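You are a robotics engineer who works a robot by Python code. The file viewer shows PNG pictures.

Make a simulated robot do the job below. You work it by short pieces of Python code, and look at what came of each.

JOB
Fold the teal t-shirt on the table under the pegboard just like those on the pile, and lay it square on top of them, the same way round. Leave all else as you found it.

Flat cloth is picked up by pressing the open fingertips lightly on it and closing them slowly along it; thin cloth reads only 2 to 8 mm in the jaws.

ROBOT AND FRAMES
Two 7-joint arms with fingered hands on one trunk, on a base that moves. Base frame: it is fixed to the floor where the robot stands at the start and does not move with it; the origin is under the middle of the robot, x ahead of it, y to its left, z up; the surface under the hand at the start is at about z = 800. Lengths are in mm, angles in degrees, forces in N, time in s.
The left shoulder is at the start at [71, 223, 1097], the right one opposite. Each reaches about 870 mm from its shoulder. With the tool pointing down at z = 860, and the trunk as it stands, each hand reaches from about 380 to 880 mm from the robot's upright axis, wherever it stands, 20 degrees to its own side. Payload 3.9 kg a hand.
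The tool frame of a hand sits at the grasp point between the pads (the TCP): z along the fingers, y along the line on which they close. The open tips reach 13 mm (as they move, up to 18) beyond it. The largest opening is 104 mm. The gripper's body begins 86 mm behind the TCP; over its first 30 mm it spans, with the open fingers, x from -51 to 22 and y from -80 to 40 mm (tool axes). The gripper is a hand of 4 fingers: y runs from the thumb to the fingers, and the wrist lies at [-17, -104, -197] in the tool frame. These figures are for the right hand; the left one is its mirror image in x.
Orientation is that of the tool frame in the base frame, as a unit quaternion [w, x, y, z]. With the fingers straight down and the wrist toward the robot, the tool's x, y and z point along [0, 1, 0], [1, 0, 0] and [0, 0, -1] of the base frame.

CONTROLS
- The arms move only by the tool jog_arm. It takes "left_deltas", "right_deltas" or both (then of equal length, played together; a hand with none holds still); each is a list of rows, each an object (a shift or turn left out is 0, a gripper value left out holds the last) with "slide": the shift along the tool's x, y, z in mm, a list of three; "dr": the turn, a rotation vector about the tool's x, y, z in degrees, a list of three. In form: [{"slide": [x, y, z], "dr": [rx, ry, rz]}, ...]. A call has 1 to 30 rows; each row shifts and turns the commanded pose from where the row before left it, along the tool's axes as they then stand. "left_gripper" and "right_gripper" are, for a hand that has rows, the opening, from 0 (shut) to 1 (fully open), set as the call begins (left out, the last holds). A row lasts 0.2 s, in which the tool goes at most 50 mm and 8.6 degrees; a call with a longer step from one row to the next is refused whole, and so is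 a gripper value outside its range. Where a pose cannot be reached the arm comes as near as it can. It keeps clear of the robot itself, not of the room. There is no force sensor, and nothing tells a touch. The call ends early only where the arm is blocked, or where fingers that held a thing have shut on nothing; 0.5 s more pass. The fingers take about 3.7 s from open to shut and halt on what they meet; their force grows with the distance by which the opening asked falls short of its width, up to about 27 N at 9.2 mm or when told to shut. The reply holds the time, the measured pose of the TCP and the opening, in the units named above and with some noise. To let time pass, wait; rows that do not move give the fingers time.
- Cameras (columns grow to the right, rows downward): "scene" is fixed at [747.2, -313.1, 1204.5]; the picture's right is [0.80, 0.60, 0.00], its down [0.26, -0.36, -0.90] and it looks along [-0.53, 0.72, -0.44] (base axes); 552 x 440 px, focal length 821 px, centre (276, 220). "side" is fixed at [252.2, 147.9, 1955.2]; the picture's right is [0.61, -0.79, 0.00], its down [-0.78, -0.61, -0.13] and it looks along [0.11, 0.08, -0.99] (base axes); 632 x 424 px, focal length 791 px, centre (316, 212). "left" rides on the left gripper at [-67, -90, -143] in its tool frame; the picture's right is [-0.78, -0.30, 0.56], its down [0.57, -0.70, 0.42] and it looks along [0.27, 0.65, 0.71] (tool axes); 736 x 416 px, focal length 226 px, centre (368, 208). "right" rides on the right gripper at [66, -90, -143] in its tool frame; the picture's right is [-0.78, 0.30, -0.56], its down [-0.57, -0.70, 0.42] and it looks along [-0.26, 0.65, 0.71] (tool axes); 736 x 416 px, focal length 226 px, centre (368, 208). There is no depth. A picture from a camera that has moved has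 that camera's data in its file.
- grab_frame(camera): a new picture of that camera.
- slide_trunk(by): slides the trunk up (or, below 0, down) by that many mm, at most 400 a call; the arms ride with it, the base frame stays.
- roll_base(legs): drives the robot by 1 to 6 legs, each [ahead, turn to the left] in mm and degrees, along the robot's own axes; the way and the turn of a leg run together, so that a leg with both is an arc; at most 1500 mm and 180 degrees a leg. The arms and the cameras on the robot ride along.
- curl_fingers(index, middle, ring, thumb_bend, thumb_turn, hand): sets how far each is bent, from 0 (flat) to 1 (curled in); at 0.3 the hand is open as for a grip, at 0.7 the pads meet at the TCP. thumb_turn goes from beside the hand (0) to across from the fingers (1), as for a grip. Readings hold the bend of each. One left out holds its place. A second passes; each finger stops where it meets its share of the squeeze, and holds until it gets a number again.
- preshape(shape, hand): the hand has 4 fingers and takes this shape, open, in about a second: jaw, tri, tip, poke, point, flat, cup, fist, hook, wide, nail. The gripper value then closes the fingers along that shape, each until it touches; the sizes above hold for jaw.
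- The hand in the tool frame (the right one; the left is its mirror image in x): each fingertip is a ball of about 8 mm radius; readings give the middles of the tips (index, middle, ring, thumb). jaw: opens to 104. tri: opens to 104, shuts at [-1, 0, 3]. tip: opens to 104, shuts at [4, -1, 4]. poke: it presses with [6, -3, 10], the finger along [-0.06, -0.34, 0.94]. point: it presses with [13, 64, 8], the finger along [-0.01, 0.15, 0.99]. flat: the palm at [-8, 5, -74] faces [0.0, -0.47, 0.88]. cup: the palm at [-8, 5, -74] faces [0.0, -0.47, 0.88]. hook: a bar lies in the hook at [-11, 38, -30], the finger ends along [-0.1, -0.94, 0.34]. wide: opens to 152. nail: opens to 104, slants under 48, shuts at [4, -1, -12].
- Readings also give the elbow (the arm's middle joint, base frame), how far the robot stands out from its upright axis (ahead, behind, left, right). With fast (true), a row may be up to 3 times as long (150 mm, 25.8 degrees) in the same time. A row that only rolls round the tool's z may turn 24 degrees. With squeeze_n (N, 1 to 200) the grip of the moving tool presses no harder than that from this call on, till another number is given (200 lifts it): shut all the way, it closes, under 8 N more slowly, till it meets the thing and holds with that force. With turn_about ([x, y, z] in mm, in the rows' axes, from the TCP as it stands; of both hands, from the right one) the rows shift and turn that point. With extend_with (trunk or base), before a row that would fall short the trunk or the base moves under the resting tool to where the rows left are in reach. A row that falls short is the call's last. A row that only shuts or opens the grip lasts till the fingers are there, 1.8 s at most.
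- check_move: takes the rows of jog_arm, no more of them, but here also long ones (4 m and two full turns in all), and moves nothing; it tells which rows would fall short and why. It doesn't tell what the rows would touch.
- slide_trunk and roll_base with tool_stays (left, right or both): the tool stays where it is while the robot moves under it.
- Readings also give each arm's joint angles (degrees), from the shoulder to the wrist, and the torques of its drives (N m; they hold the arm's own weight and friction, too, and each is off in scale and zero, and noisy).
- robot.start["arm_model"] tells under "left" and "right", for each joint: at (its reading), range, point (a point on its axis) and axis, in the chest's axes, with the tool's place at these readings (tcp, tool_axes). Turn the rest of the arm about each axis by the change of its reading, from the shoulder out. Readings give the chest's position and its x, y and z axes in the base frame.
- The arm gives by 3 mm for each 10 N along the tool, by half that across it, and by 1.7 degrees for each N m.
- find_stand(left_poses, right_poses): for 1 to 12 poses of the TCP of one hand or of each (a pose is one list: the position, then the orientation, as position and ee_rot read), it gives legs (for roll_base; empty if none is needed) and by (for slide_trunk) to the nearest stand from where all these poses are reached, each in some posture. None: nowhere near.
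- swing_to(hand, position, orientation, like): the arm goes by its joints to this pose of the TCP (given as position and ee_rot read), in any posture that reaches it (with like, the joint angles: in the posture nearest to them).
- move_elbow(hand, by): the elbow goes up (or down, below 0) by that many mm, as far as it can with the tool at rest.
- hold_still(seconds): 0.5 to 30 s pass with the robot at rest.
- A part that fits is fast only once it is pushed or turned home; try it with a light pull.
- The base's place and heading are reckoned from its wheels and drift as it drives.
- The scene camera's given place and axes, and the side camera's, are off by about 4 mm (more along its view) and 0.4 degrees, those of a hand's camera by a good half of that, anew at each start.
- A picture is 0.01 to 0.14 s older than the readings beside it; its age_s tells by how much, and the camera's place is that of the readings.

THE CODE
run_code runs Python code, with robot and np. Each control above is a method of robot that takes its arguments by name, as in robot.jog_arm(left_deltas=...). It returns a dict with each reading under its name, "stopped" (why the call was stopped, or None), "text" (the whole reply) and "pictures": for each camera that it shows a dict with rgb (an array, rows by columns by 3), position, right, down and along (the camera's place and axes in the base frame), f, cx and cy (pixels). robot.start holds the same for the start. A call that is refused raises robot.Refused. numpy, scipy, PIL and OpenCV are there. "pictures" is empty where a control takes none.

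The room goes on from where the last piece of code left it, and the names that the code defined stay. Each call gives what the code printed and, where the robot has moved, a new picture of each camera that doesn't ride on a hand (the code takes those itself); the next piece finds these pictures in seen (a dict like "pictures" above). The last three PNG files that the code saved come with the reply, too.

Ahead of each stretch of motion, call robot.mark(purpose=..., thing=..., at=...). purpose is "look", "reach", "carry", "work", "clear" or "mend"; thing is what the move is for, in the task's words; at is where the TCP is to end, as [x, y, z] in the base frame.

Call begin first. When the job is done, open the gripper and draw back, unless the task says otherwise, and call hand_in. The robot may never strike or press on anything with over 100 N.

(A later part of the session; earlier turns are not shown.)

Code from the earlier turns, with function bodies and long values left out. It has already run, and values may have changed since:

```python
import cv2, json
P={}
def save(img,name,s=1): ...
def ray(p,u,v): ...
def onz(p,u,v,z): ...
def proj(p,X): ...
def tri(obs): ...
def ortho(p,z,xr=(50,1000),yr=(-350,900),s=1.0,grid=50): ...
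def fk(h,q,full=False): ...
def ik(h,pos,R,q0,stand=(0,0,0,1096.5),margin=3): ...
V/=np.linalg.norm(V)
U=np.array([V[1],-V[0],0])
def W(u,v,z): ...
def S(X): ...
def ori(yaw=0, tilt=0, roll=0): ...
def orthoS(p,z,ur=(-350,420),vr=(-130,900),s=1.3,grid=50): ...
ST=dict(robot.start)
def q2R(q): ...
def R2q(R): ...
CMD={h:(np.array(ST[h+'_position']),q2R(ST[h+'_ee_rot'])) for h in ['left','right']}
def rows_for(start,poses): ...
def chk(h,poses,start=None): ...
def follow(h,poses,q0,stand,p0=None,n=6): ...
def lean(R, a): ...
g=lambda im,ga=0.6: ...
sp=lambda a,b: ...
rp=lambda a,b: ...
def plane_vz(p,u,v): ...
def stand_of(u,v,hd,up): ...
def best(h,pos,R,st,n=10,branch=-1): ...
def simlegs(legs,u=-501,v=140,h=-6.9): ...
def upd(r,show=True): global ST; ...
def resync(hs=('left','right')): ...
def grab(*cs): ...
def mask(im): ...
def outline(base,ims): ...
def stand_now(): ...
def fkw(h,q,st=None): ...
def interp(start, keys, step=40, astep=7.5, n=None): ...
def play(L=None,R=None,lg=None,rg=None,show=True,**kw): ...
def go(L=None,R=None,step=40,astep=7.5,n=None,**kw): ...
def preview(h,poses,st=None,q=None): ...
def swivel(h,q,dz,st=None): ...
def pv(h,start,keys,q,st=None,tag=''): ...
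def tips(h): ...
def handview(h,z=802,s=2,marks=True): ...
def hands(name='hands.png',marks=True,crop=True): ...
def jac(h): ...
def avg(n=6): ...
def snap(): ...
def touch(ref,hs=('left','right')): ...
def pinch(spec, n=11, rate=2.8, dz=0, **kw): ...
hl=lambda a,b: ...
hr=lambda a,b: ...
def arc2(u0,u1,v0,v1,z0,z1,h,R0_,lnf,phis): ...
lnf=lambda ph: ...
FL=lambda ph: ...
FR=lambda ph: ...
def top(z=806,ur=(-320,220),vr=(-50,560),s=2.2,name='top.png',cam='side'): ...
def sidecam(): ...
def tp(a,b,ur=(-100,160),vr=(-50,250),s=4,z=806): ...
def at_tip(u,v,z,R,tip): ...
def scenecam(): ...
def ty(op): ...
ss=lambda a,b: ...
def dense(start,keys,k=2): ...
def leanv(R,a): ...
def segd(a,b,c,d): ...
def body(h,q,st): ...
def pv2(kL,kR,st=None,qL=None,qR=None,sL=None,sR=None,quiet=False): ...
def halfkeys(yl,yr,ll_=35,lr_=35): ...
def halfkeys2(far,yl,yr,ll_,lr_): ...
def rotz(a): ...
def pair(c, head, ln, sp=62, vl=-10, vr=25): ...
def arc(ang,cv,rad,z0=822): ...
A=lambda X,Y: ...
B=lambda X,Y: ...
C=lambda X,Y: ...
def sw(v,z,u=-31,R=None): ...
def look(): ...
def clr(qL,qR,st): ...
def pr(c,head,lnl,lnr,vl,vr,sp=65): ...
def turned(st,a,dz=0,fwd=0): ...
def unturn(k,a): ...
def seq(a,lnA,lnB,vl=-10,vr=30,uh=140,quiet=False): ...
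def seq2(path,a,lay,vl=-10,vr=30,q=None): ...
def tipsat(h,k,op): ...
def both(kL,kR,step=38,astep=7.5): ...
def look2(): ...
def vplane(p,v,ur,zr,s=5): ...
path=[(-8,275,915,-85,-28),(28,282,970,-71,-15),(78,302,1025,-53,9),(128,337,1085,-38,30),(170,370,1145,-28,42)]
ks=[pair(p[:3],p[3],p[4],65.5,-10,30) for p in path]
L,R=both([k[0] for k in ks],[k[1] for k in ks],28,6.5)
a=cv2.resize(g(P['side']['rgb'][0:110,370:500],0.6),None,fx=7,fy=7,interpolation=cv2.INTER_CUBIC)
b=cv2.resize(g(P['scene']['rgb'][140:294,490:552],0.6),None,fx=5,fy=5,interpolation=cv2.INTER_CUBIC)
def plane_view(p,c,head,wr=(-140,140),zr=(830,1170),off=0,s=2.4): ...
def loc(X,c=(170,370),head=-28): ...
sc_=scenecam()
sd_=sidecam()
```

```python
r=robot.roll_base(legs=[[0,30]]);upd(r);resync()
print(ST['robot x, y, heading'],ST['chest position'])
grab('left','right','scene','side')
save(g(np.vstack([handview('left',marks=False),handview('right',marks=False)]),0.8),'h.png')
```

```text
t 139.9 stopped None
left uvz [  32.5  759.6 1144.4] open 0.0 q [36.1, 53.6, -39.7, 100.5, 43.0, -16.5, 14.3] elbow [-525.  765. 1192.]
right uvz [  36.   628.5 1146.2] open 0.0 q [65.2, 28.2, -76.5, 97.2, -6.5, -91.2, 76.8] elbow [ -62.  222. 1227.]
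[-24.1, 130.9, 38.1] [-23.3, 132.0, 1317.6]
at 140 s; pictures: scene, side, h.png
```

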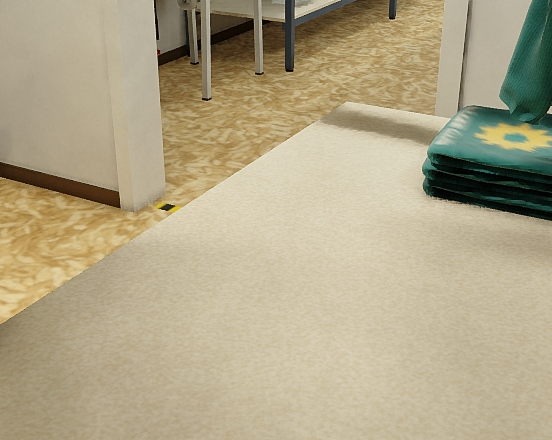

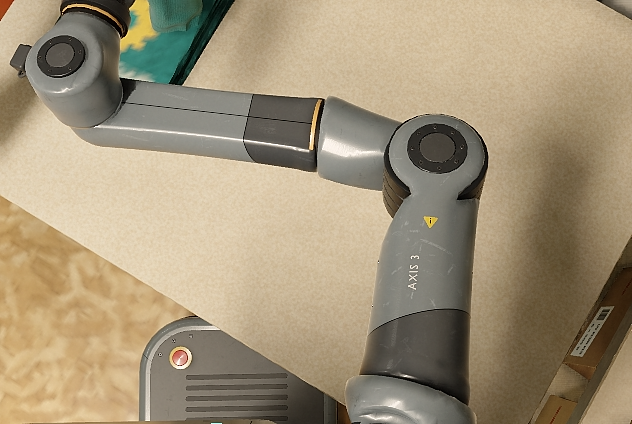

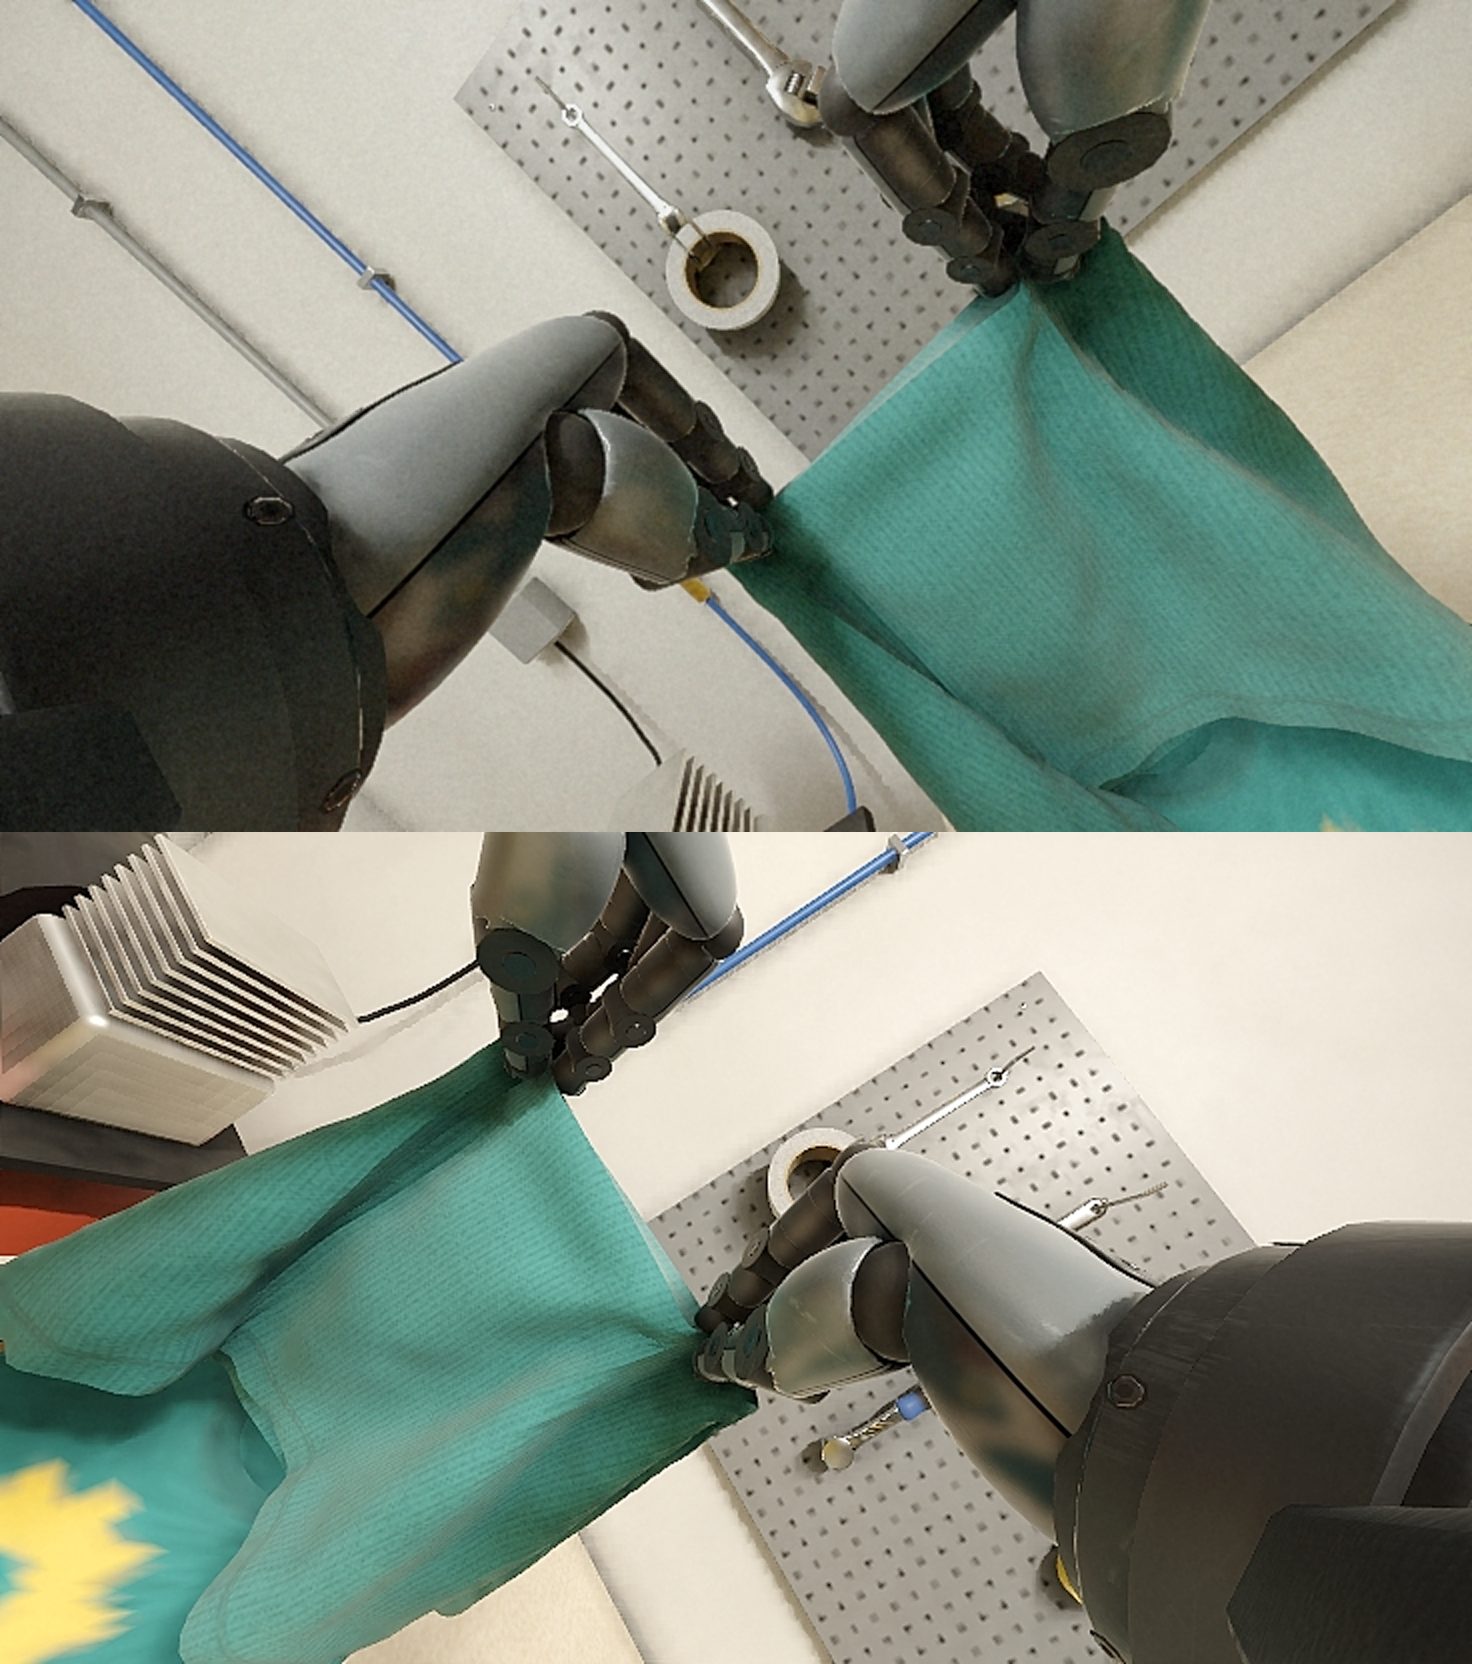

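```python
grab('left','right','scene','side')
a=cv2.resize(g(P['side']['rgb'][0:110,100:250],0.6),None,fx=7,fy=7,interpolation=cv2.INTER_CUBIC)
b=cv2.resize(g(P['scene']['rgb'][0:154,470:552],0.6),None,fx=5,fy=5,interpolation=cv2.INTER_CUBIC)
save(np.hstack([a,b]),'a.png')
save(np.hstack([g(orthoS(p,850,(-120,220),(560,840),2,20),0.8) for p in (P['left'],P['right'],sidecam())]),'o.png')
save(np.hstack([plane_view(P[h],(34,694),1.5,off=-10) for h in('left','right')]),'p.png')
for h in('left','right'):print(h,S(P[h]['position']).round())
```

```text
left [-137.  705. 1184.]
right [-144.  636. 1179.]
at 143 s; pictures: a.png, o.png, p.png
```

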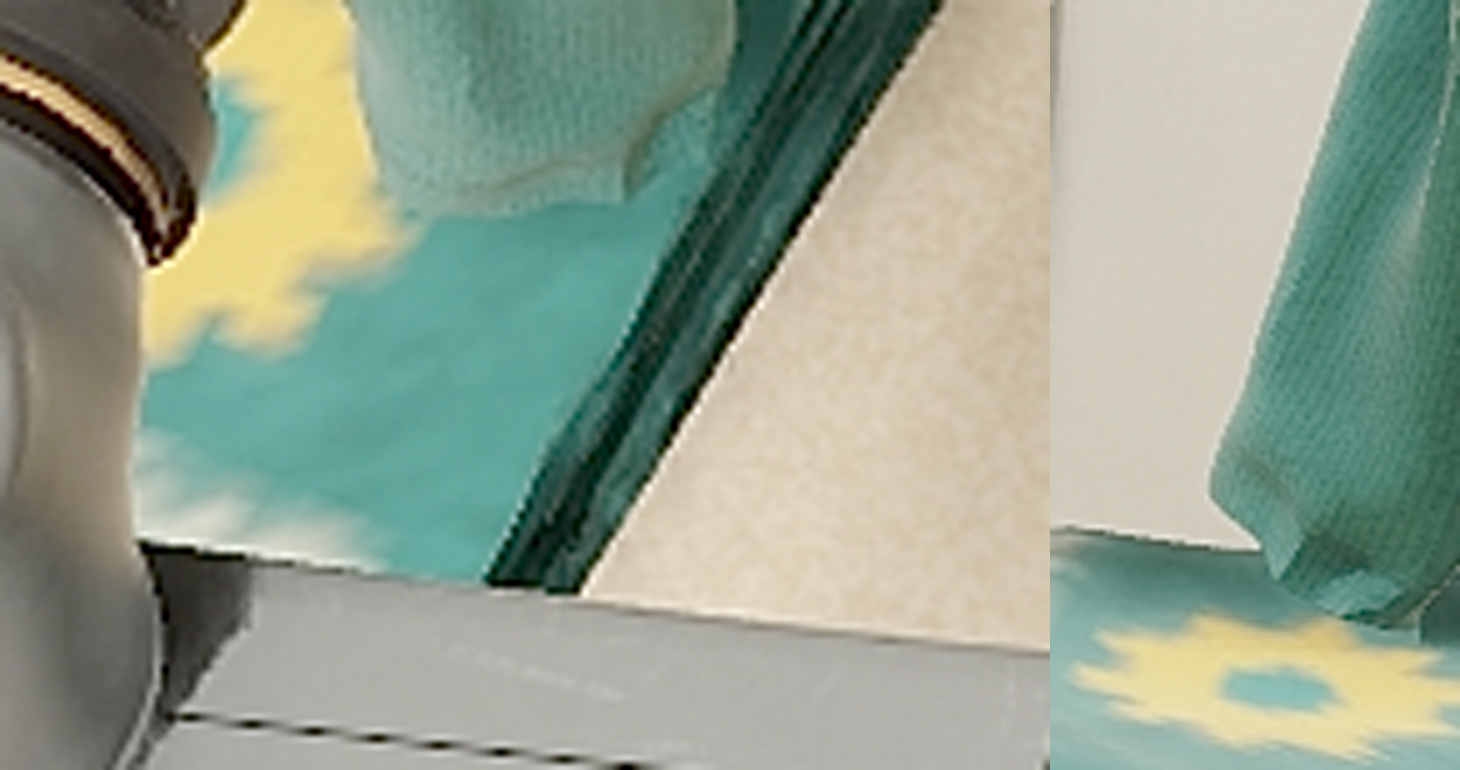

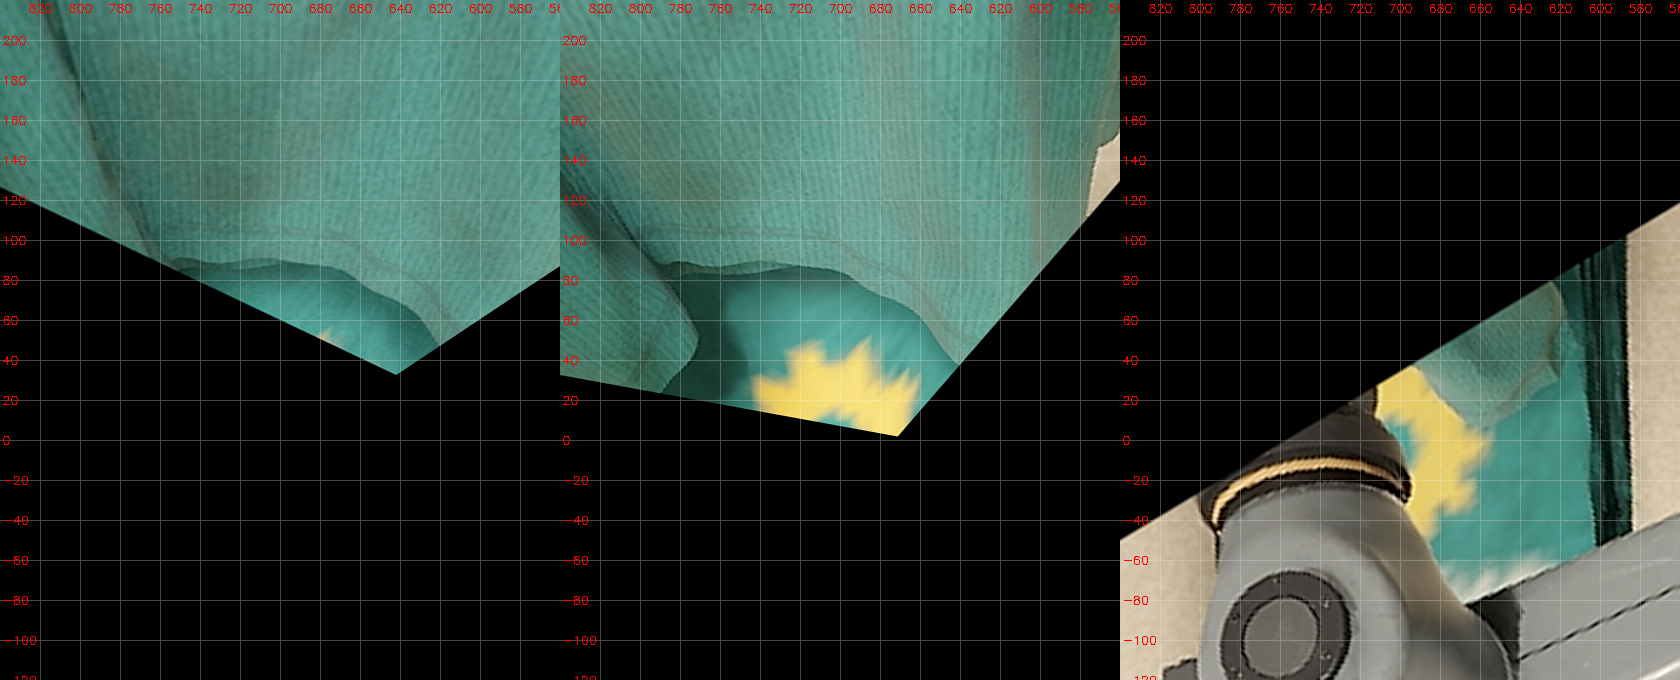

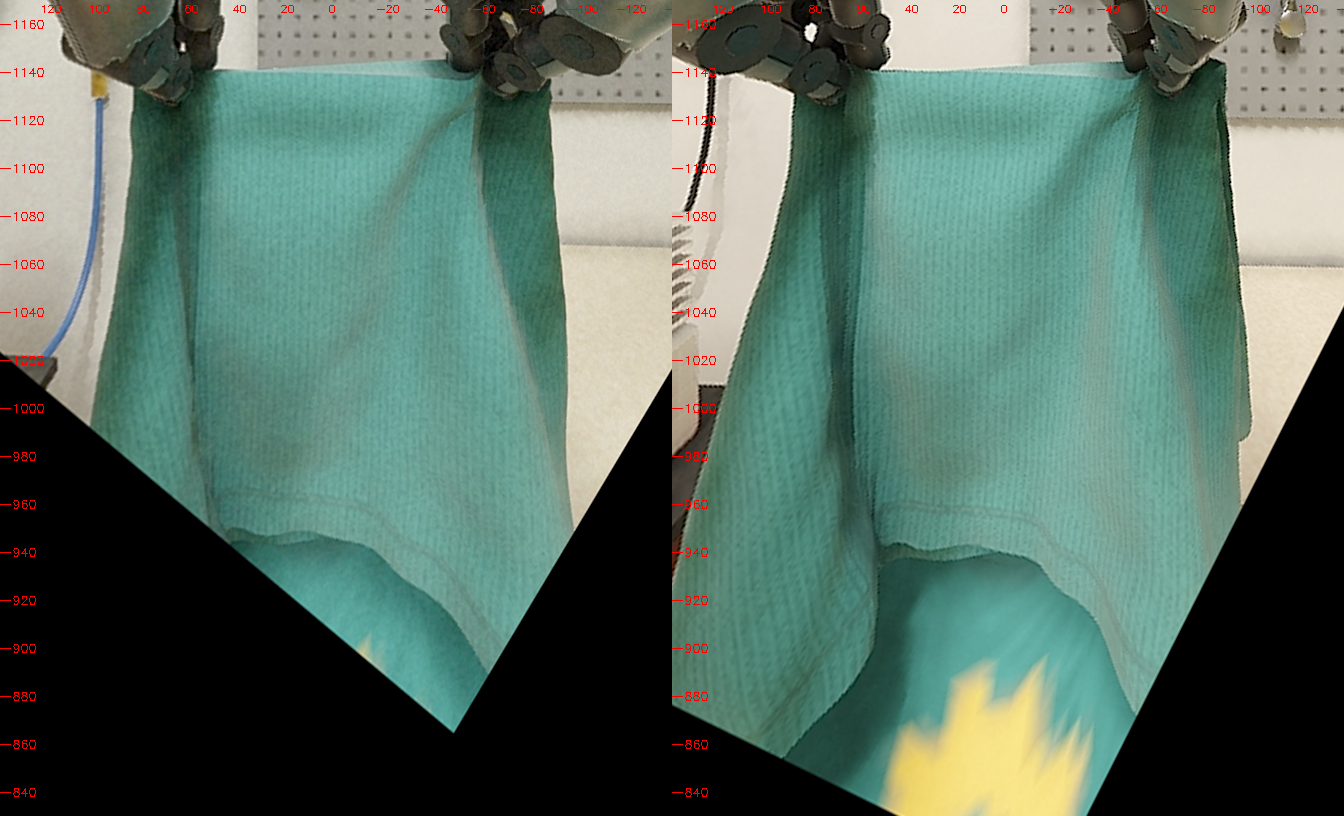

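```python
def smooth(ps,n,ease=True):
    from scipy.interpolate import PchipInterpolator
    ps=np.array(ps,float);d=np.r_[0,np.cumsum(np.linalg.norm(np.diff(ps[:,:3],axis=0),axis=1))]
    f=PchipInterpolator(d,ps);t=np.linspace(0,1,n+1)[1:]
    if ease:t=0.45*t+0.55*(1-np.cos(np.pi*t))/2
    return f(t*d[-1])
def pairs(pp,sp=65.5):
    ks=[pair(p[:3],p[3],p[4],sp,-10,p[5] if len(p)>5 else 30) for p in pp];return [k[0] for k in ks],[k[1] for k in ks]
c0=S((CMD['left'][0]+CMD['right'][0])/2);print(c0)
fw=smooth([(*c0,1.5,42),(110,704,1144,3,42),(165,711,1127,4,42),(190,713,1094,4.5,42),(192,713,1068,4.5,42)],12)
bk=smooth([(192,713,1068,4.5,42),(140,710,1062,4.5,43),(92,707,1045,4.5,44),(10,701,968,4.5,48),(-45,698,912,4.5,50),(-72,696,880,4.5,52)],16)
L1,R1=pairs(fw);L2,R2=pairs(bk)
pv2(L1[2::3]+L2[3::4],R1[2::3]+R2[3::4])
print(robot.check_move(left_deltas=rows_for(CMD['left'],L1+L2),right_deltas=rows_for(CMD['right'],R1+R2))['text'][:200])
```

```text
[  34.26520679  694.05172645 1145.3       ]
[  71.  765. 1145.] [  76.  634. 1145.] err 0 0 marg (52, 4) (30, 6) clear 30 elL [-485.  759. 1197.] elR [ -57.  217. 1233.] minv 217
[ 131.  773. 1140.] [ 139.  642. 1140.] err 0 0 marg (63, 2) (42, 6) clear 30 elL [-424.  743. 1213.] elR [ -54.  217. 1242.] minv 215
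[ 180.  778. 1106.] [ 191.  647. 1106.] err 0 0 marg (53, 4) (50, 2) clear 30 elL [-365.  717. 1246.] elR [ -59.  227. 1236.] minv 220
[ 187.  778. 1068.] [ 197.  648. 1068.] err 0 0 marg (42, 4) (48, 2) clear 30 elL [-344.  697. 1247.] elR [ -67.  234. 1222.] minv 230
[ 123.  775. 1059.] [ 133.  644. 1059.] err 0 0 marg (58, 2) (46, 6) clear 30 elL [-429.  723. 1174.] elR [ -69.  221. 1208.] minv 221
[  38.  769. 1004.] [  48.  638. 1004.] err 0 0 marg (61, 4) (35, 6) clear 30 elL [-513.  713. 1122.] elR [ -92.  226. 1171.] minv 221
[-34. 764. 929.] [-24. 634. 929.] err 0 0 marg (60, 4) (29, 6) clear 30 elL [-568.  697. 1102.] elR [-137.  245. 1131.] minv 232
[-77. 761. 880.] [-67. 631. 880.] err 0 0 marg (63, 2) (25, 2) clear 30 elL [-586.  686. 1095.] elR [-179.  262. 1107.] minv 253
every row is in reach
left fingertips at the last pose, as now bent (base frame): [[353.0, 662.0, 881.0], [350.0, 679.0, 883.0], [343.0, 697.0, 885.0], [342.0, 670.0, 871.0]]
right fingertips at the l
at 143 s; pictures: scene, side
```

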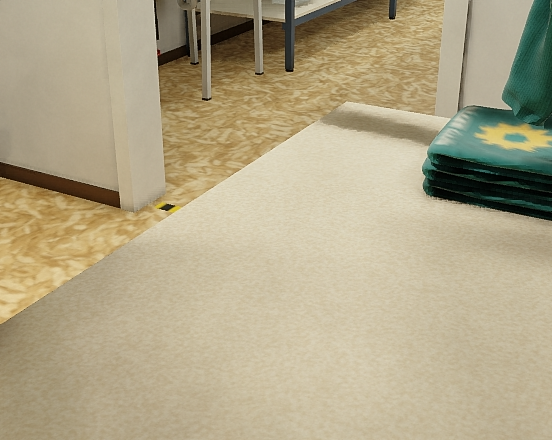

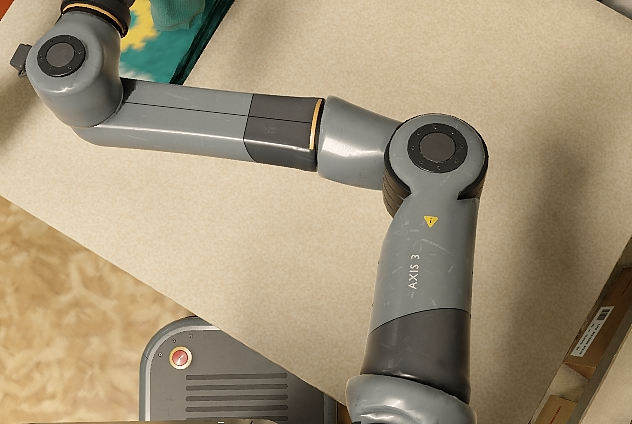

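```python
play(L1,R1)
grab('left','right')
save(g(np.vstack([handview('left',marks=False),handview('right',marks=False)]),0.8),'h.png')
save(np.hstack([g(orthoS(p,850,(60,300),(560,860),2.6,20),0.8) for p in (P['left'],P['right'])]),'o.png')
```

```text
t 146.2 stopped None
left uvz [ 186.1  778.3 1068.5] open 0.0 q [72.2, 29.3, -87.3, 45.8, 76.2, 11.0, 9.6] elbow [-342.  700. 1258.]
right uvz [ 196.4  648.8 1069.7] open 0.0 q [65.2, 25.0, -79.4, 62.1, -9.2, -57.6, 83.6] elbow [ -70.  235. 1221.]
at 146 s; pictures: scene, side, h.png, o.png
```

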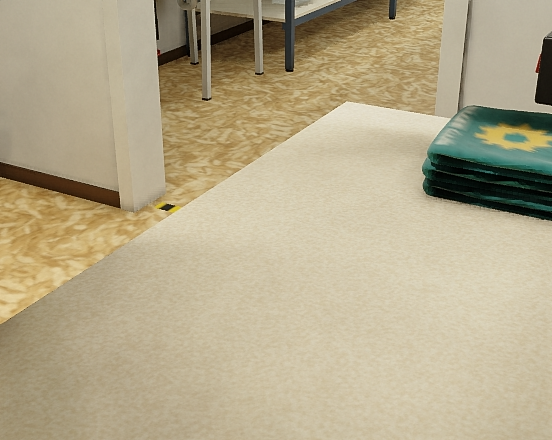

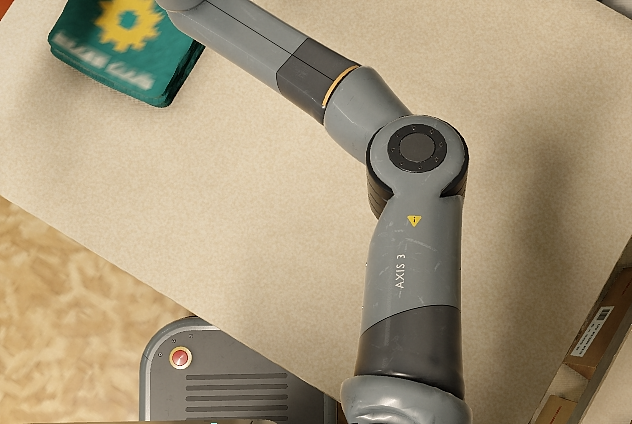

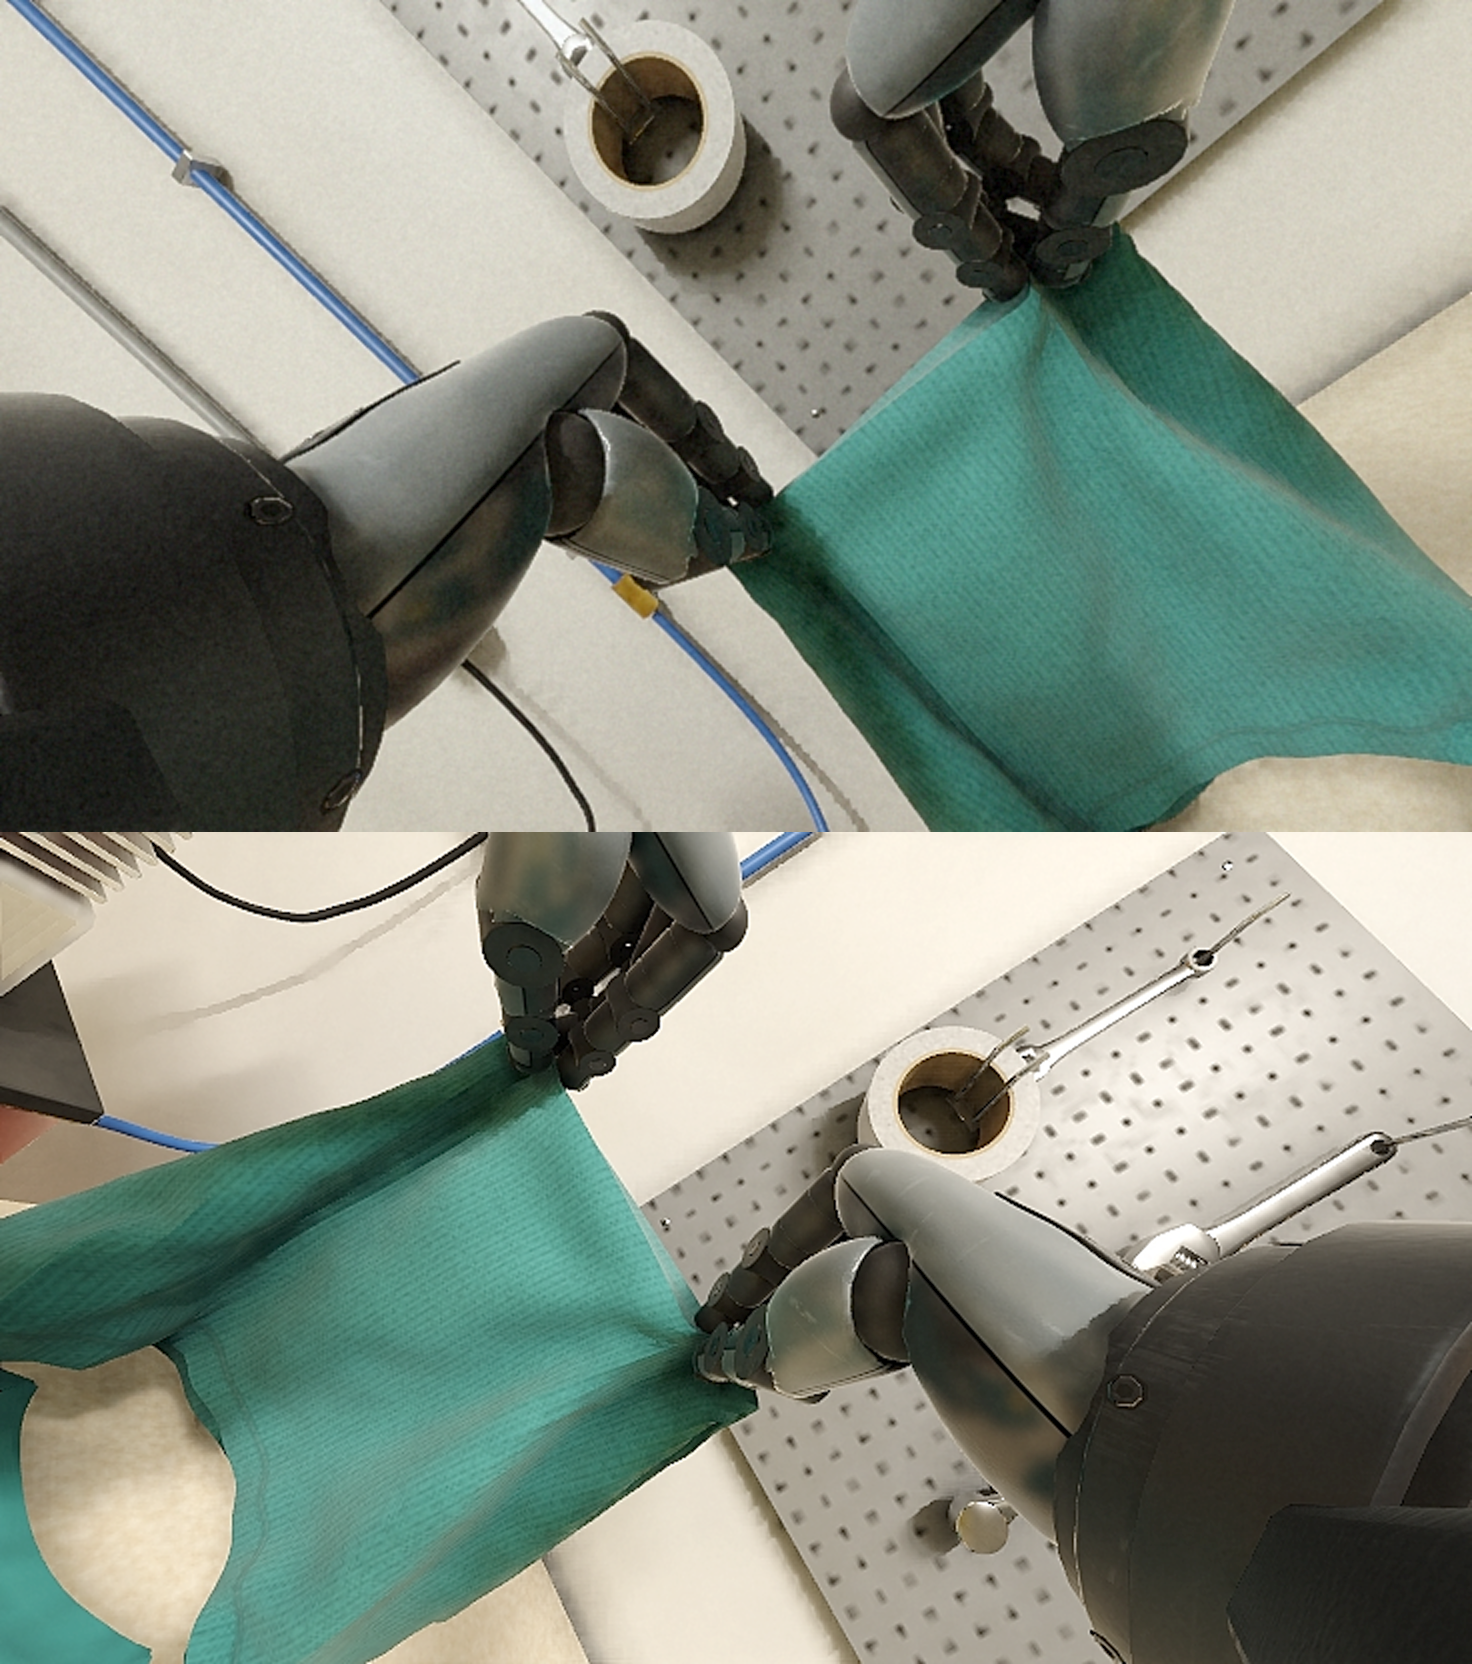

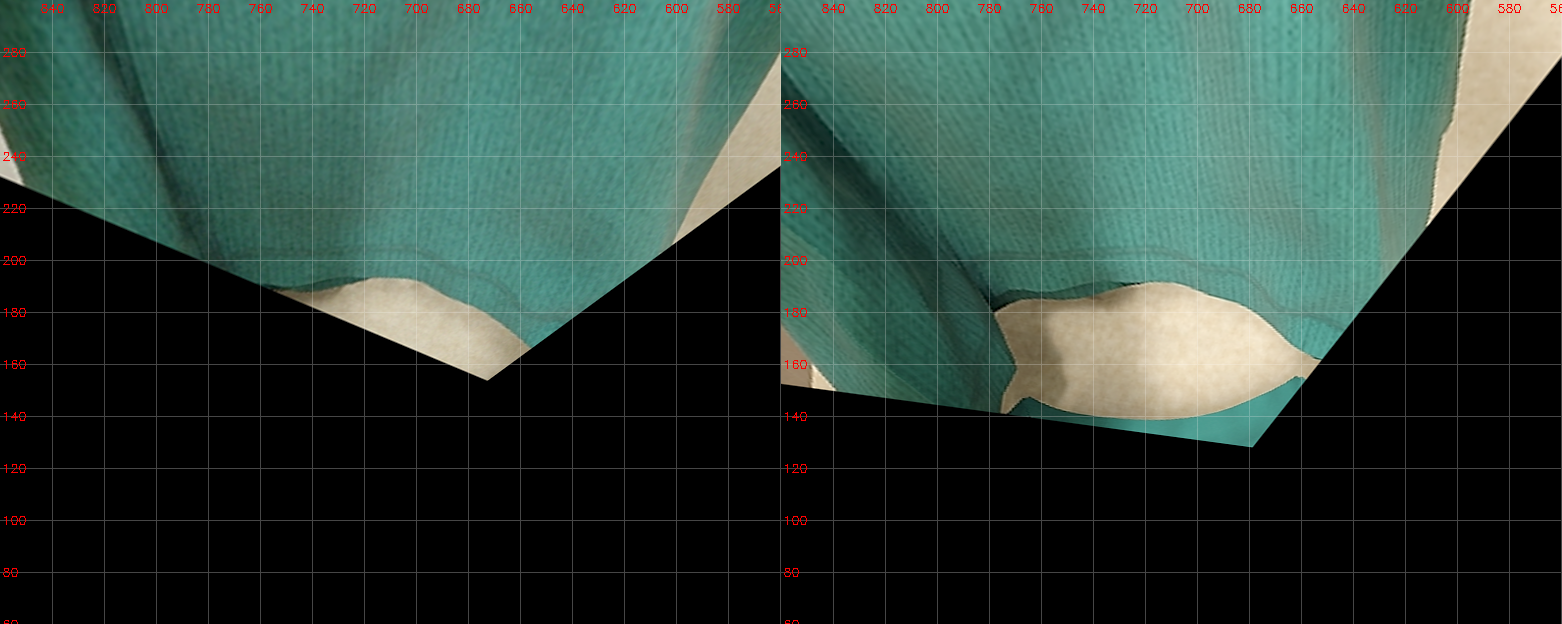

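```python
bk=smooth([(192,713,1068,4.5,42),(178,703,1062,3,42.5),(140,699,1057,2,43),(95,698,1040,2,44),(35,697,986,2,47)],11)
L2,R2=pairs(bk);play(L2,R2)
def look3():
    grab('left','right','scene','side')
    save(g(np.vstack([handview('left',marks=False),handview('right',marks=False)]),0.8),'h.png')
    save(g(P['scene']['rgb'][0:230,392:552],0.7),'a.png',4.5)
look3()
```

```text
t 149.7 stopped None
left uvz [ 31.7 762.4 985.4] open 0.0 q [30.3, 43.4, -47.8, 83.6, 57.0, 5.6, -11.2] elbow [-516.  729. 1140.]
right uvz [ 36.  632.9 987. ] open 0.0 q [54.5, 18.4, -88.0, 74.7, -23.4, -82.5, 92.1] elbow [-105.  233. 1159.]
at 150 s; pictures: scene, side, h.png, a.png
```

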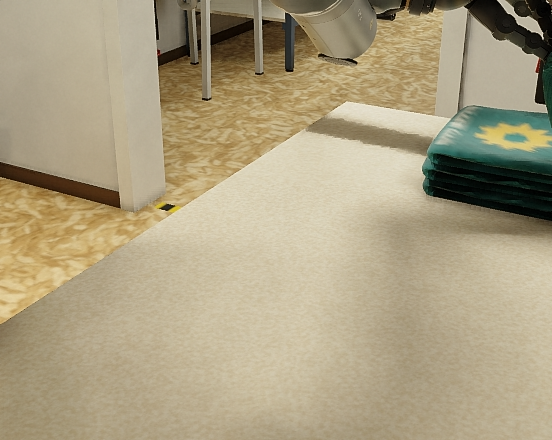

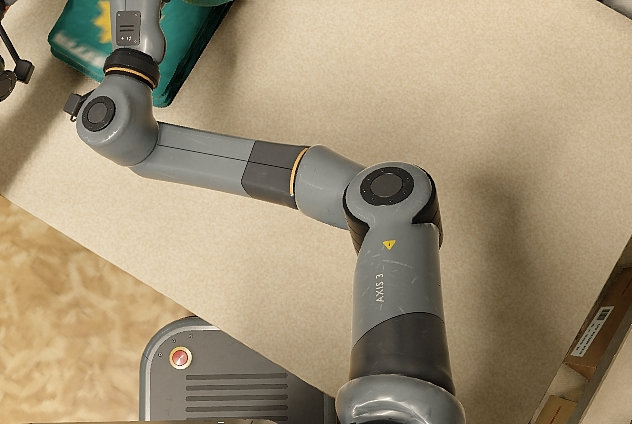

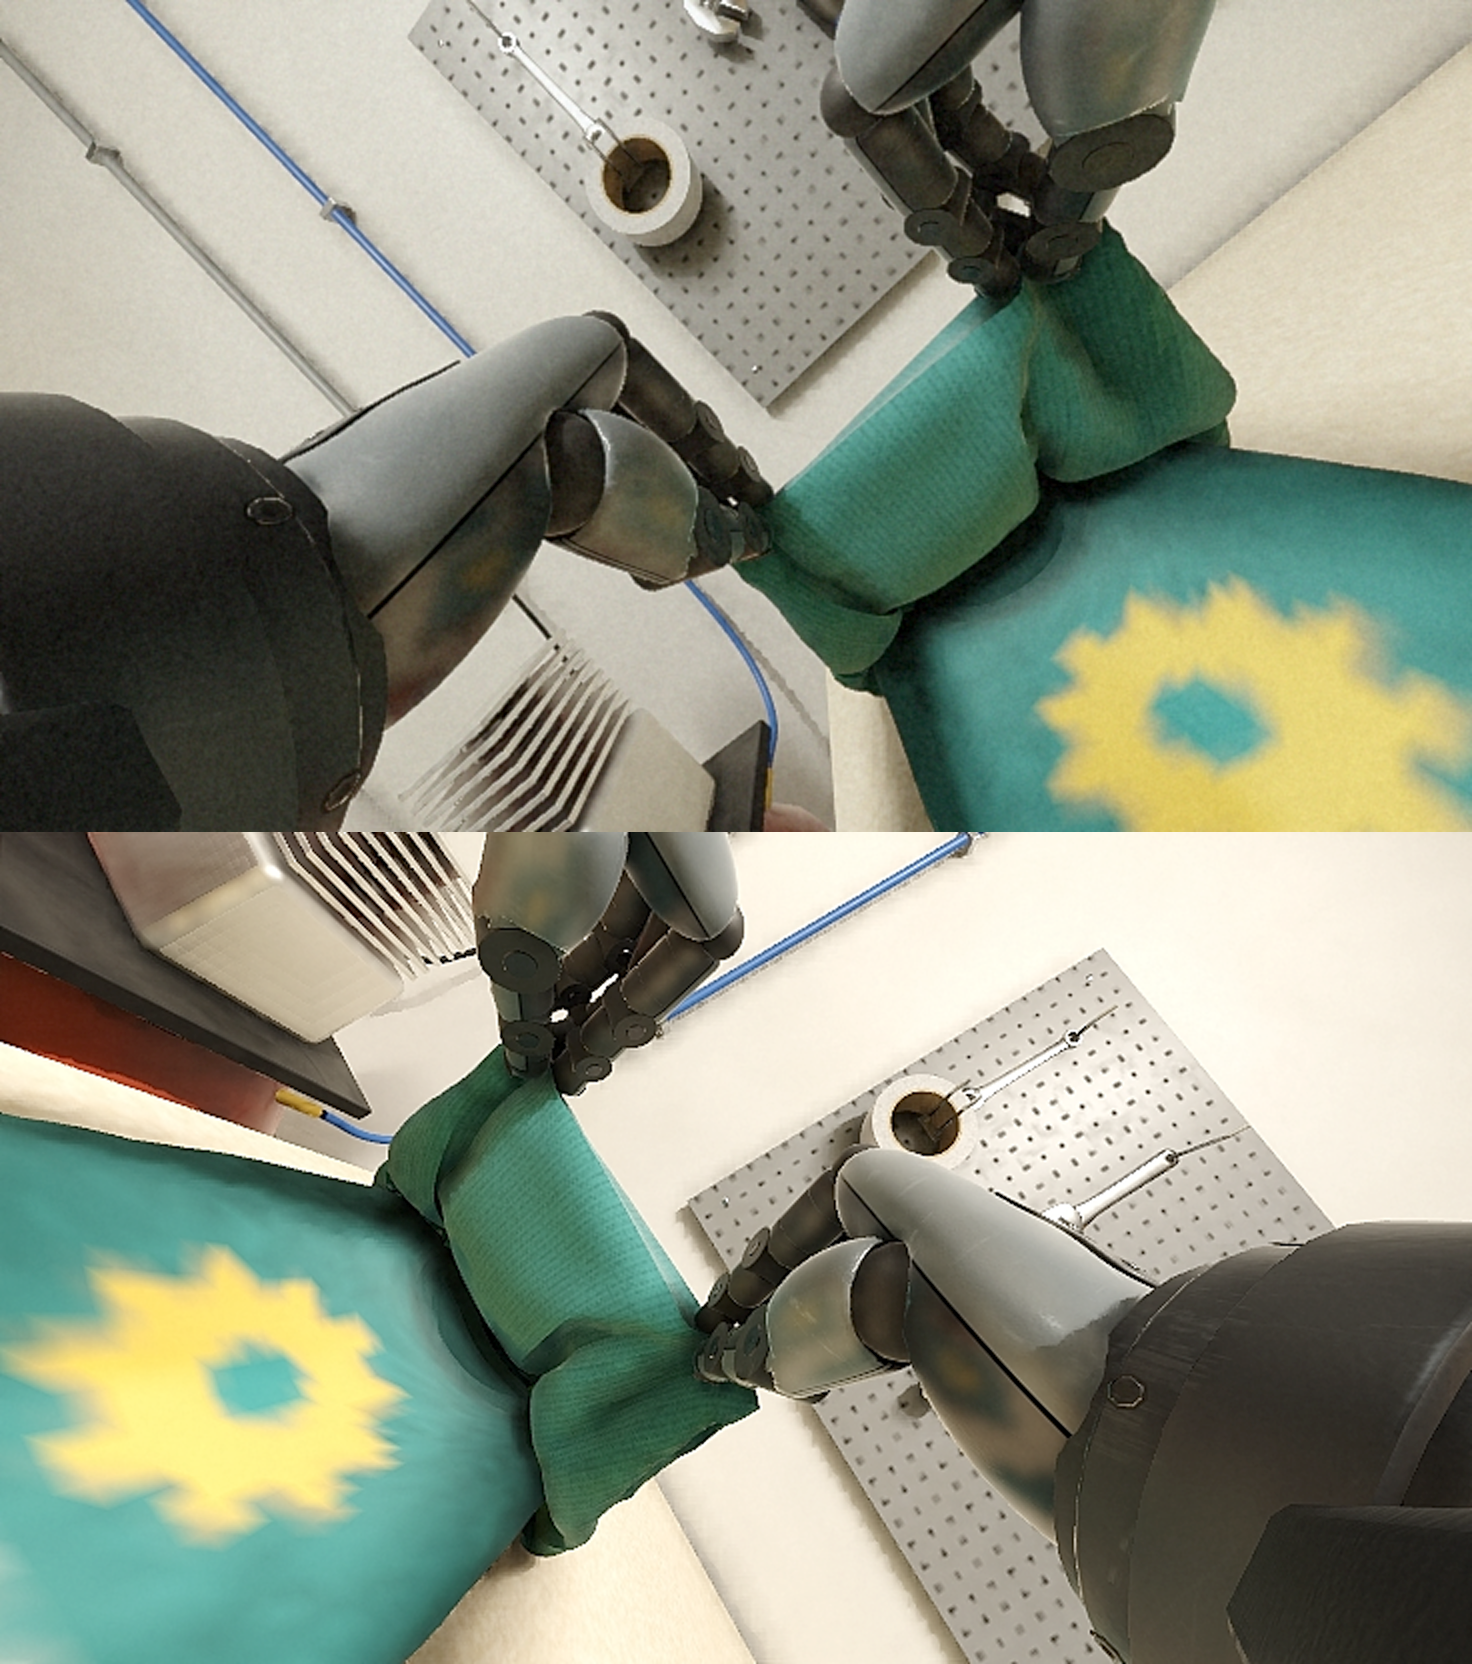

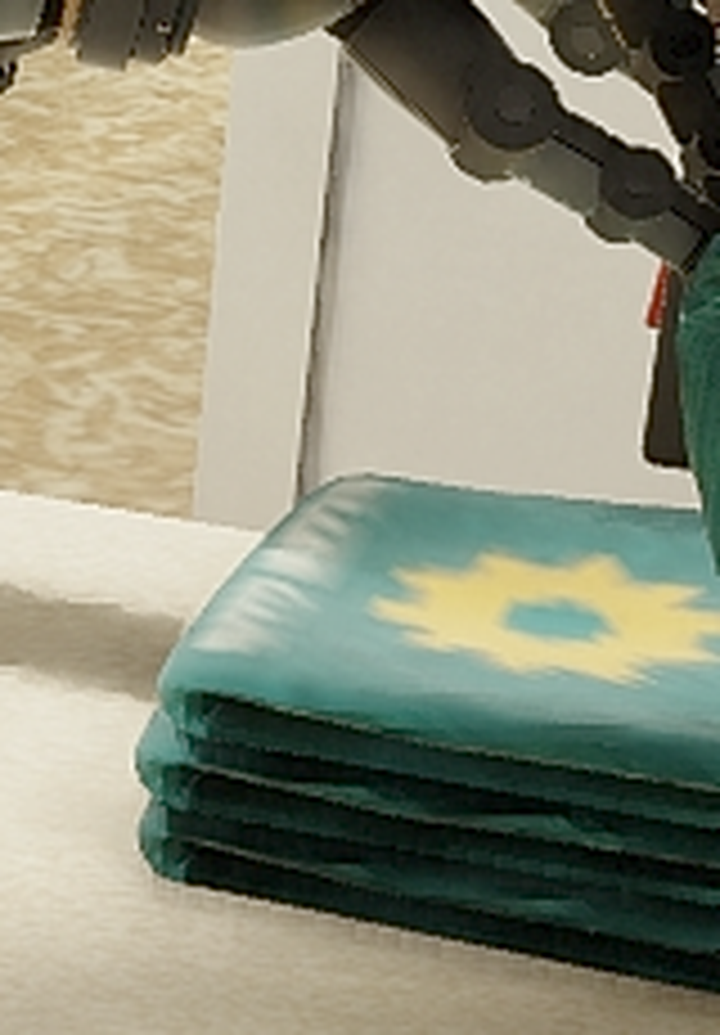

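```python
save(np.hstack([g(orthoS(p,852,(-110,260),(560,860),2.4,20),0.7) for p in (P['left'],P['right'])]),'o.png')
a=cv2.resize(g(P['side']['rgb'][0:130,30:260],0.6),None,fx=6,fy=6,interpolation=cv2.INTER_CUBIC);save(a,'a.png')
for h in('left','right'):print(h,S(P[h]['position']).round())
```

```text
left [-139.  707. 1010.]
right [-145.  639. 1003.]
at 150 s; pictures: o.png, a.png
```

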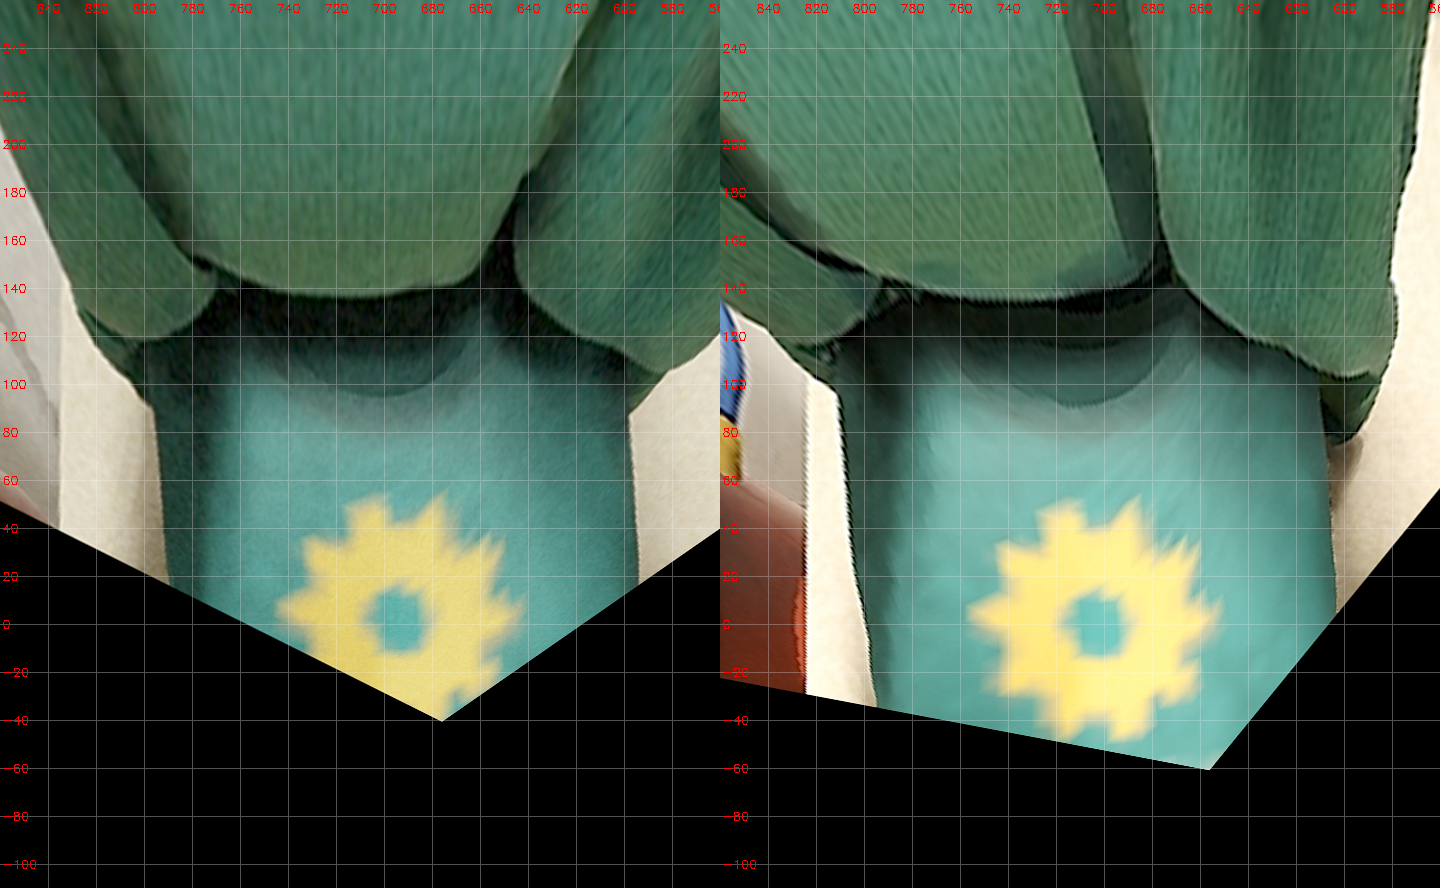

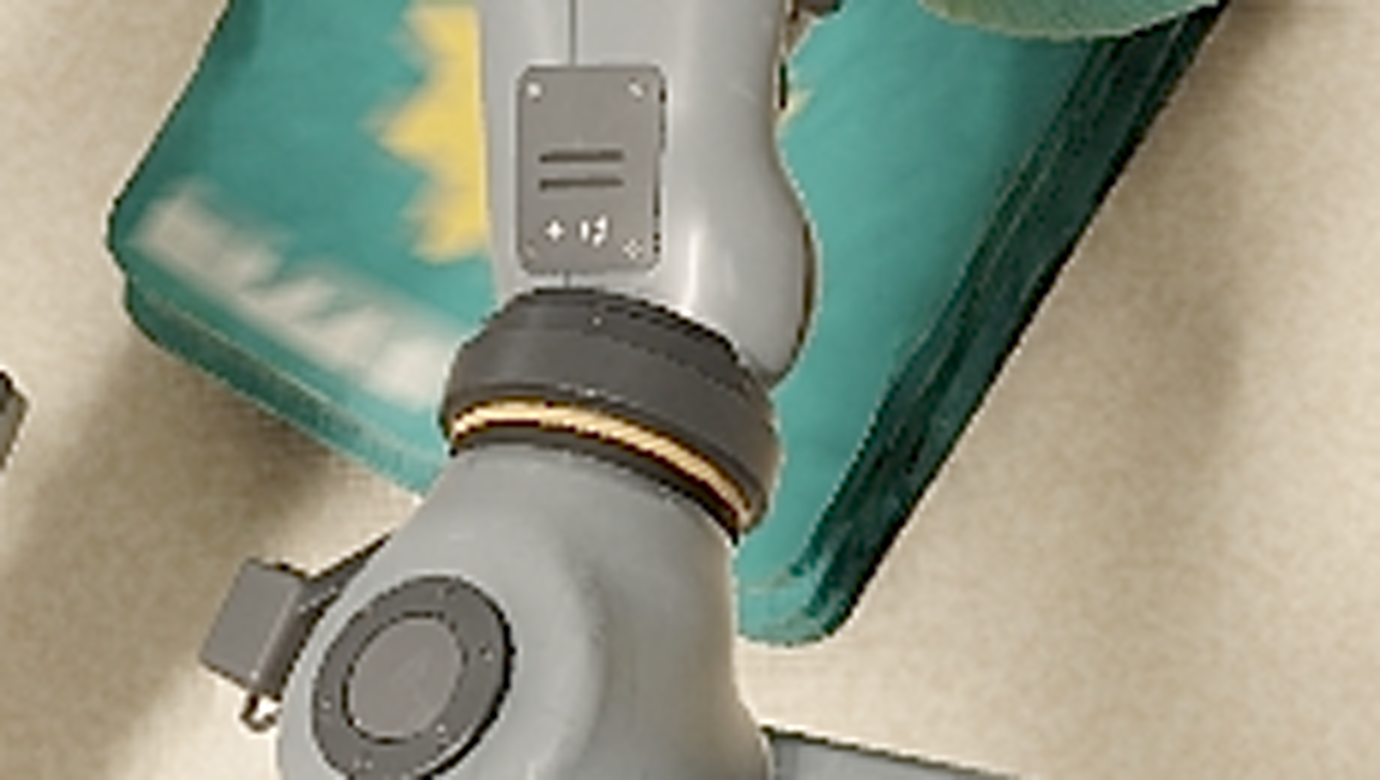

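```python
bk=smooth([(35,697,986,2,47),(-20,696,934,2,49),(-55,695,900,2,50),(-73,694.5,881,2,50)],8)
L2,R2=pairs(bk);play(L2,R2);look3()
save(np.hstack([g(orthoS(sidecam(),870,(-140,140),(560,840),3,20),0.7)]),'o.png')
```

```text
t 154.3 stopped None
left uvz [-76.8 760.2 880.3] open 0.0 q [20.7, 49.7, -59.6, 81.6, 54.1, 29.2, -9.6] elbow [-574.  727. 1133.]
right uvz [-71.8 630.6 881.9] open 0.0 q [44.9, 2.1, -98.8, 57.3, -30.6, -88.8, 102.5] elbow [-183.  264. 1105.]
at 155 s; pictures: scene, side, h.png, a.png, o.png
```

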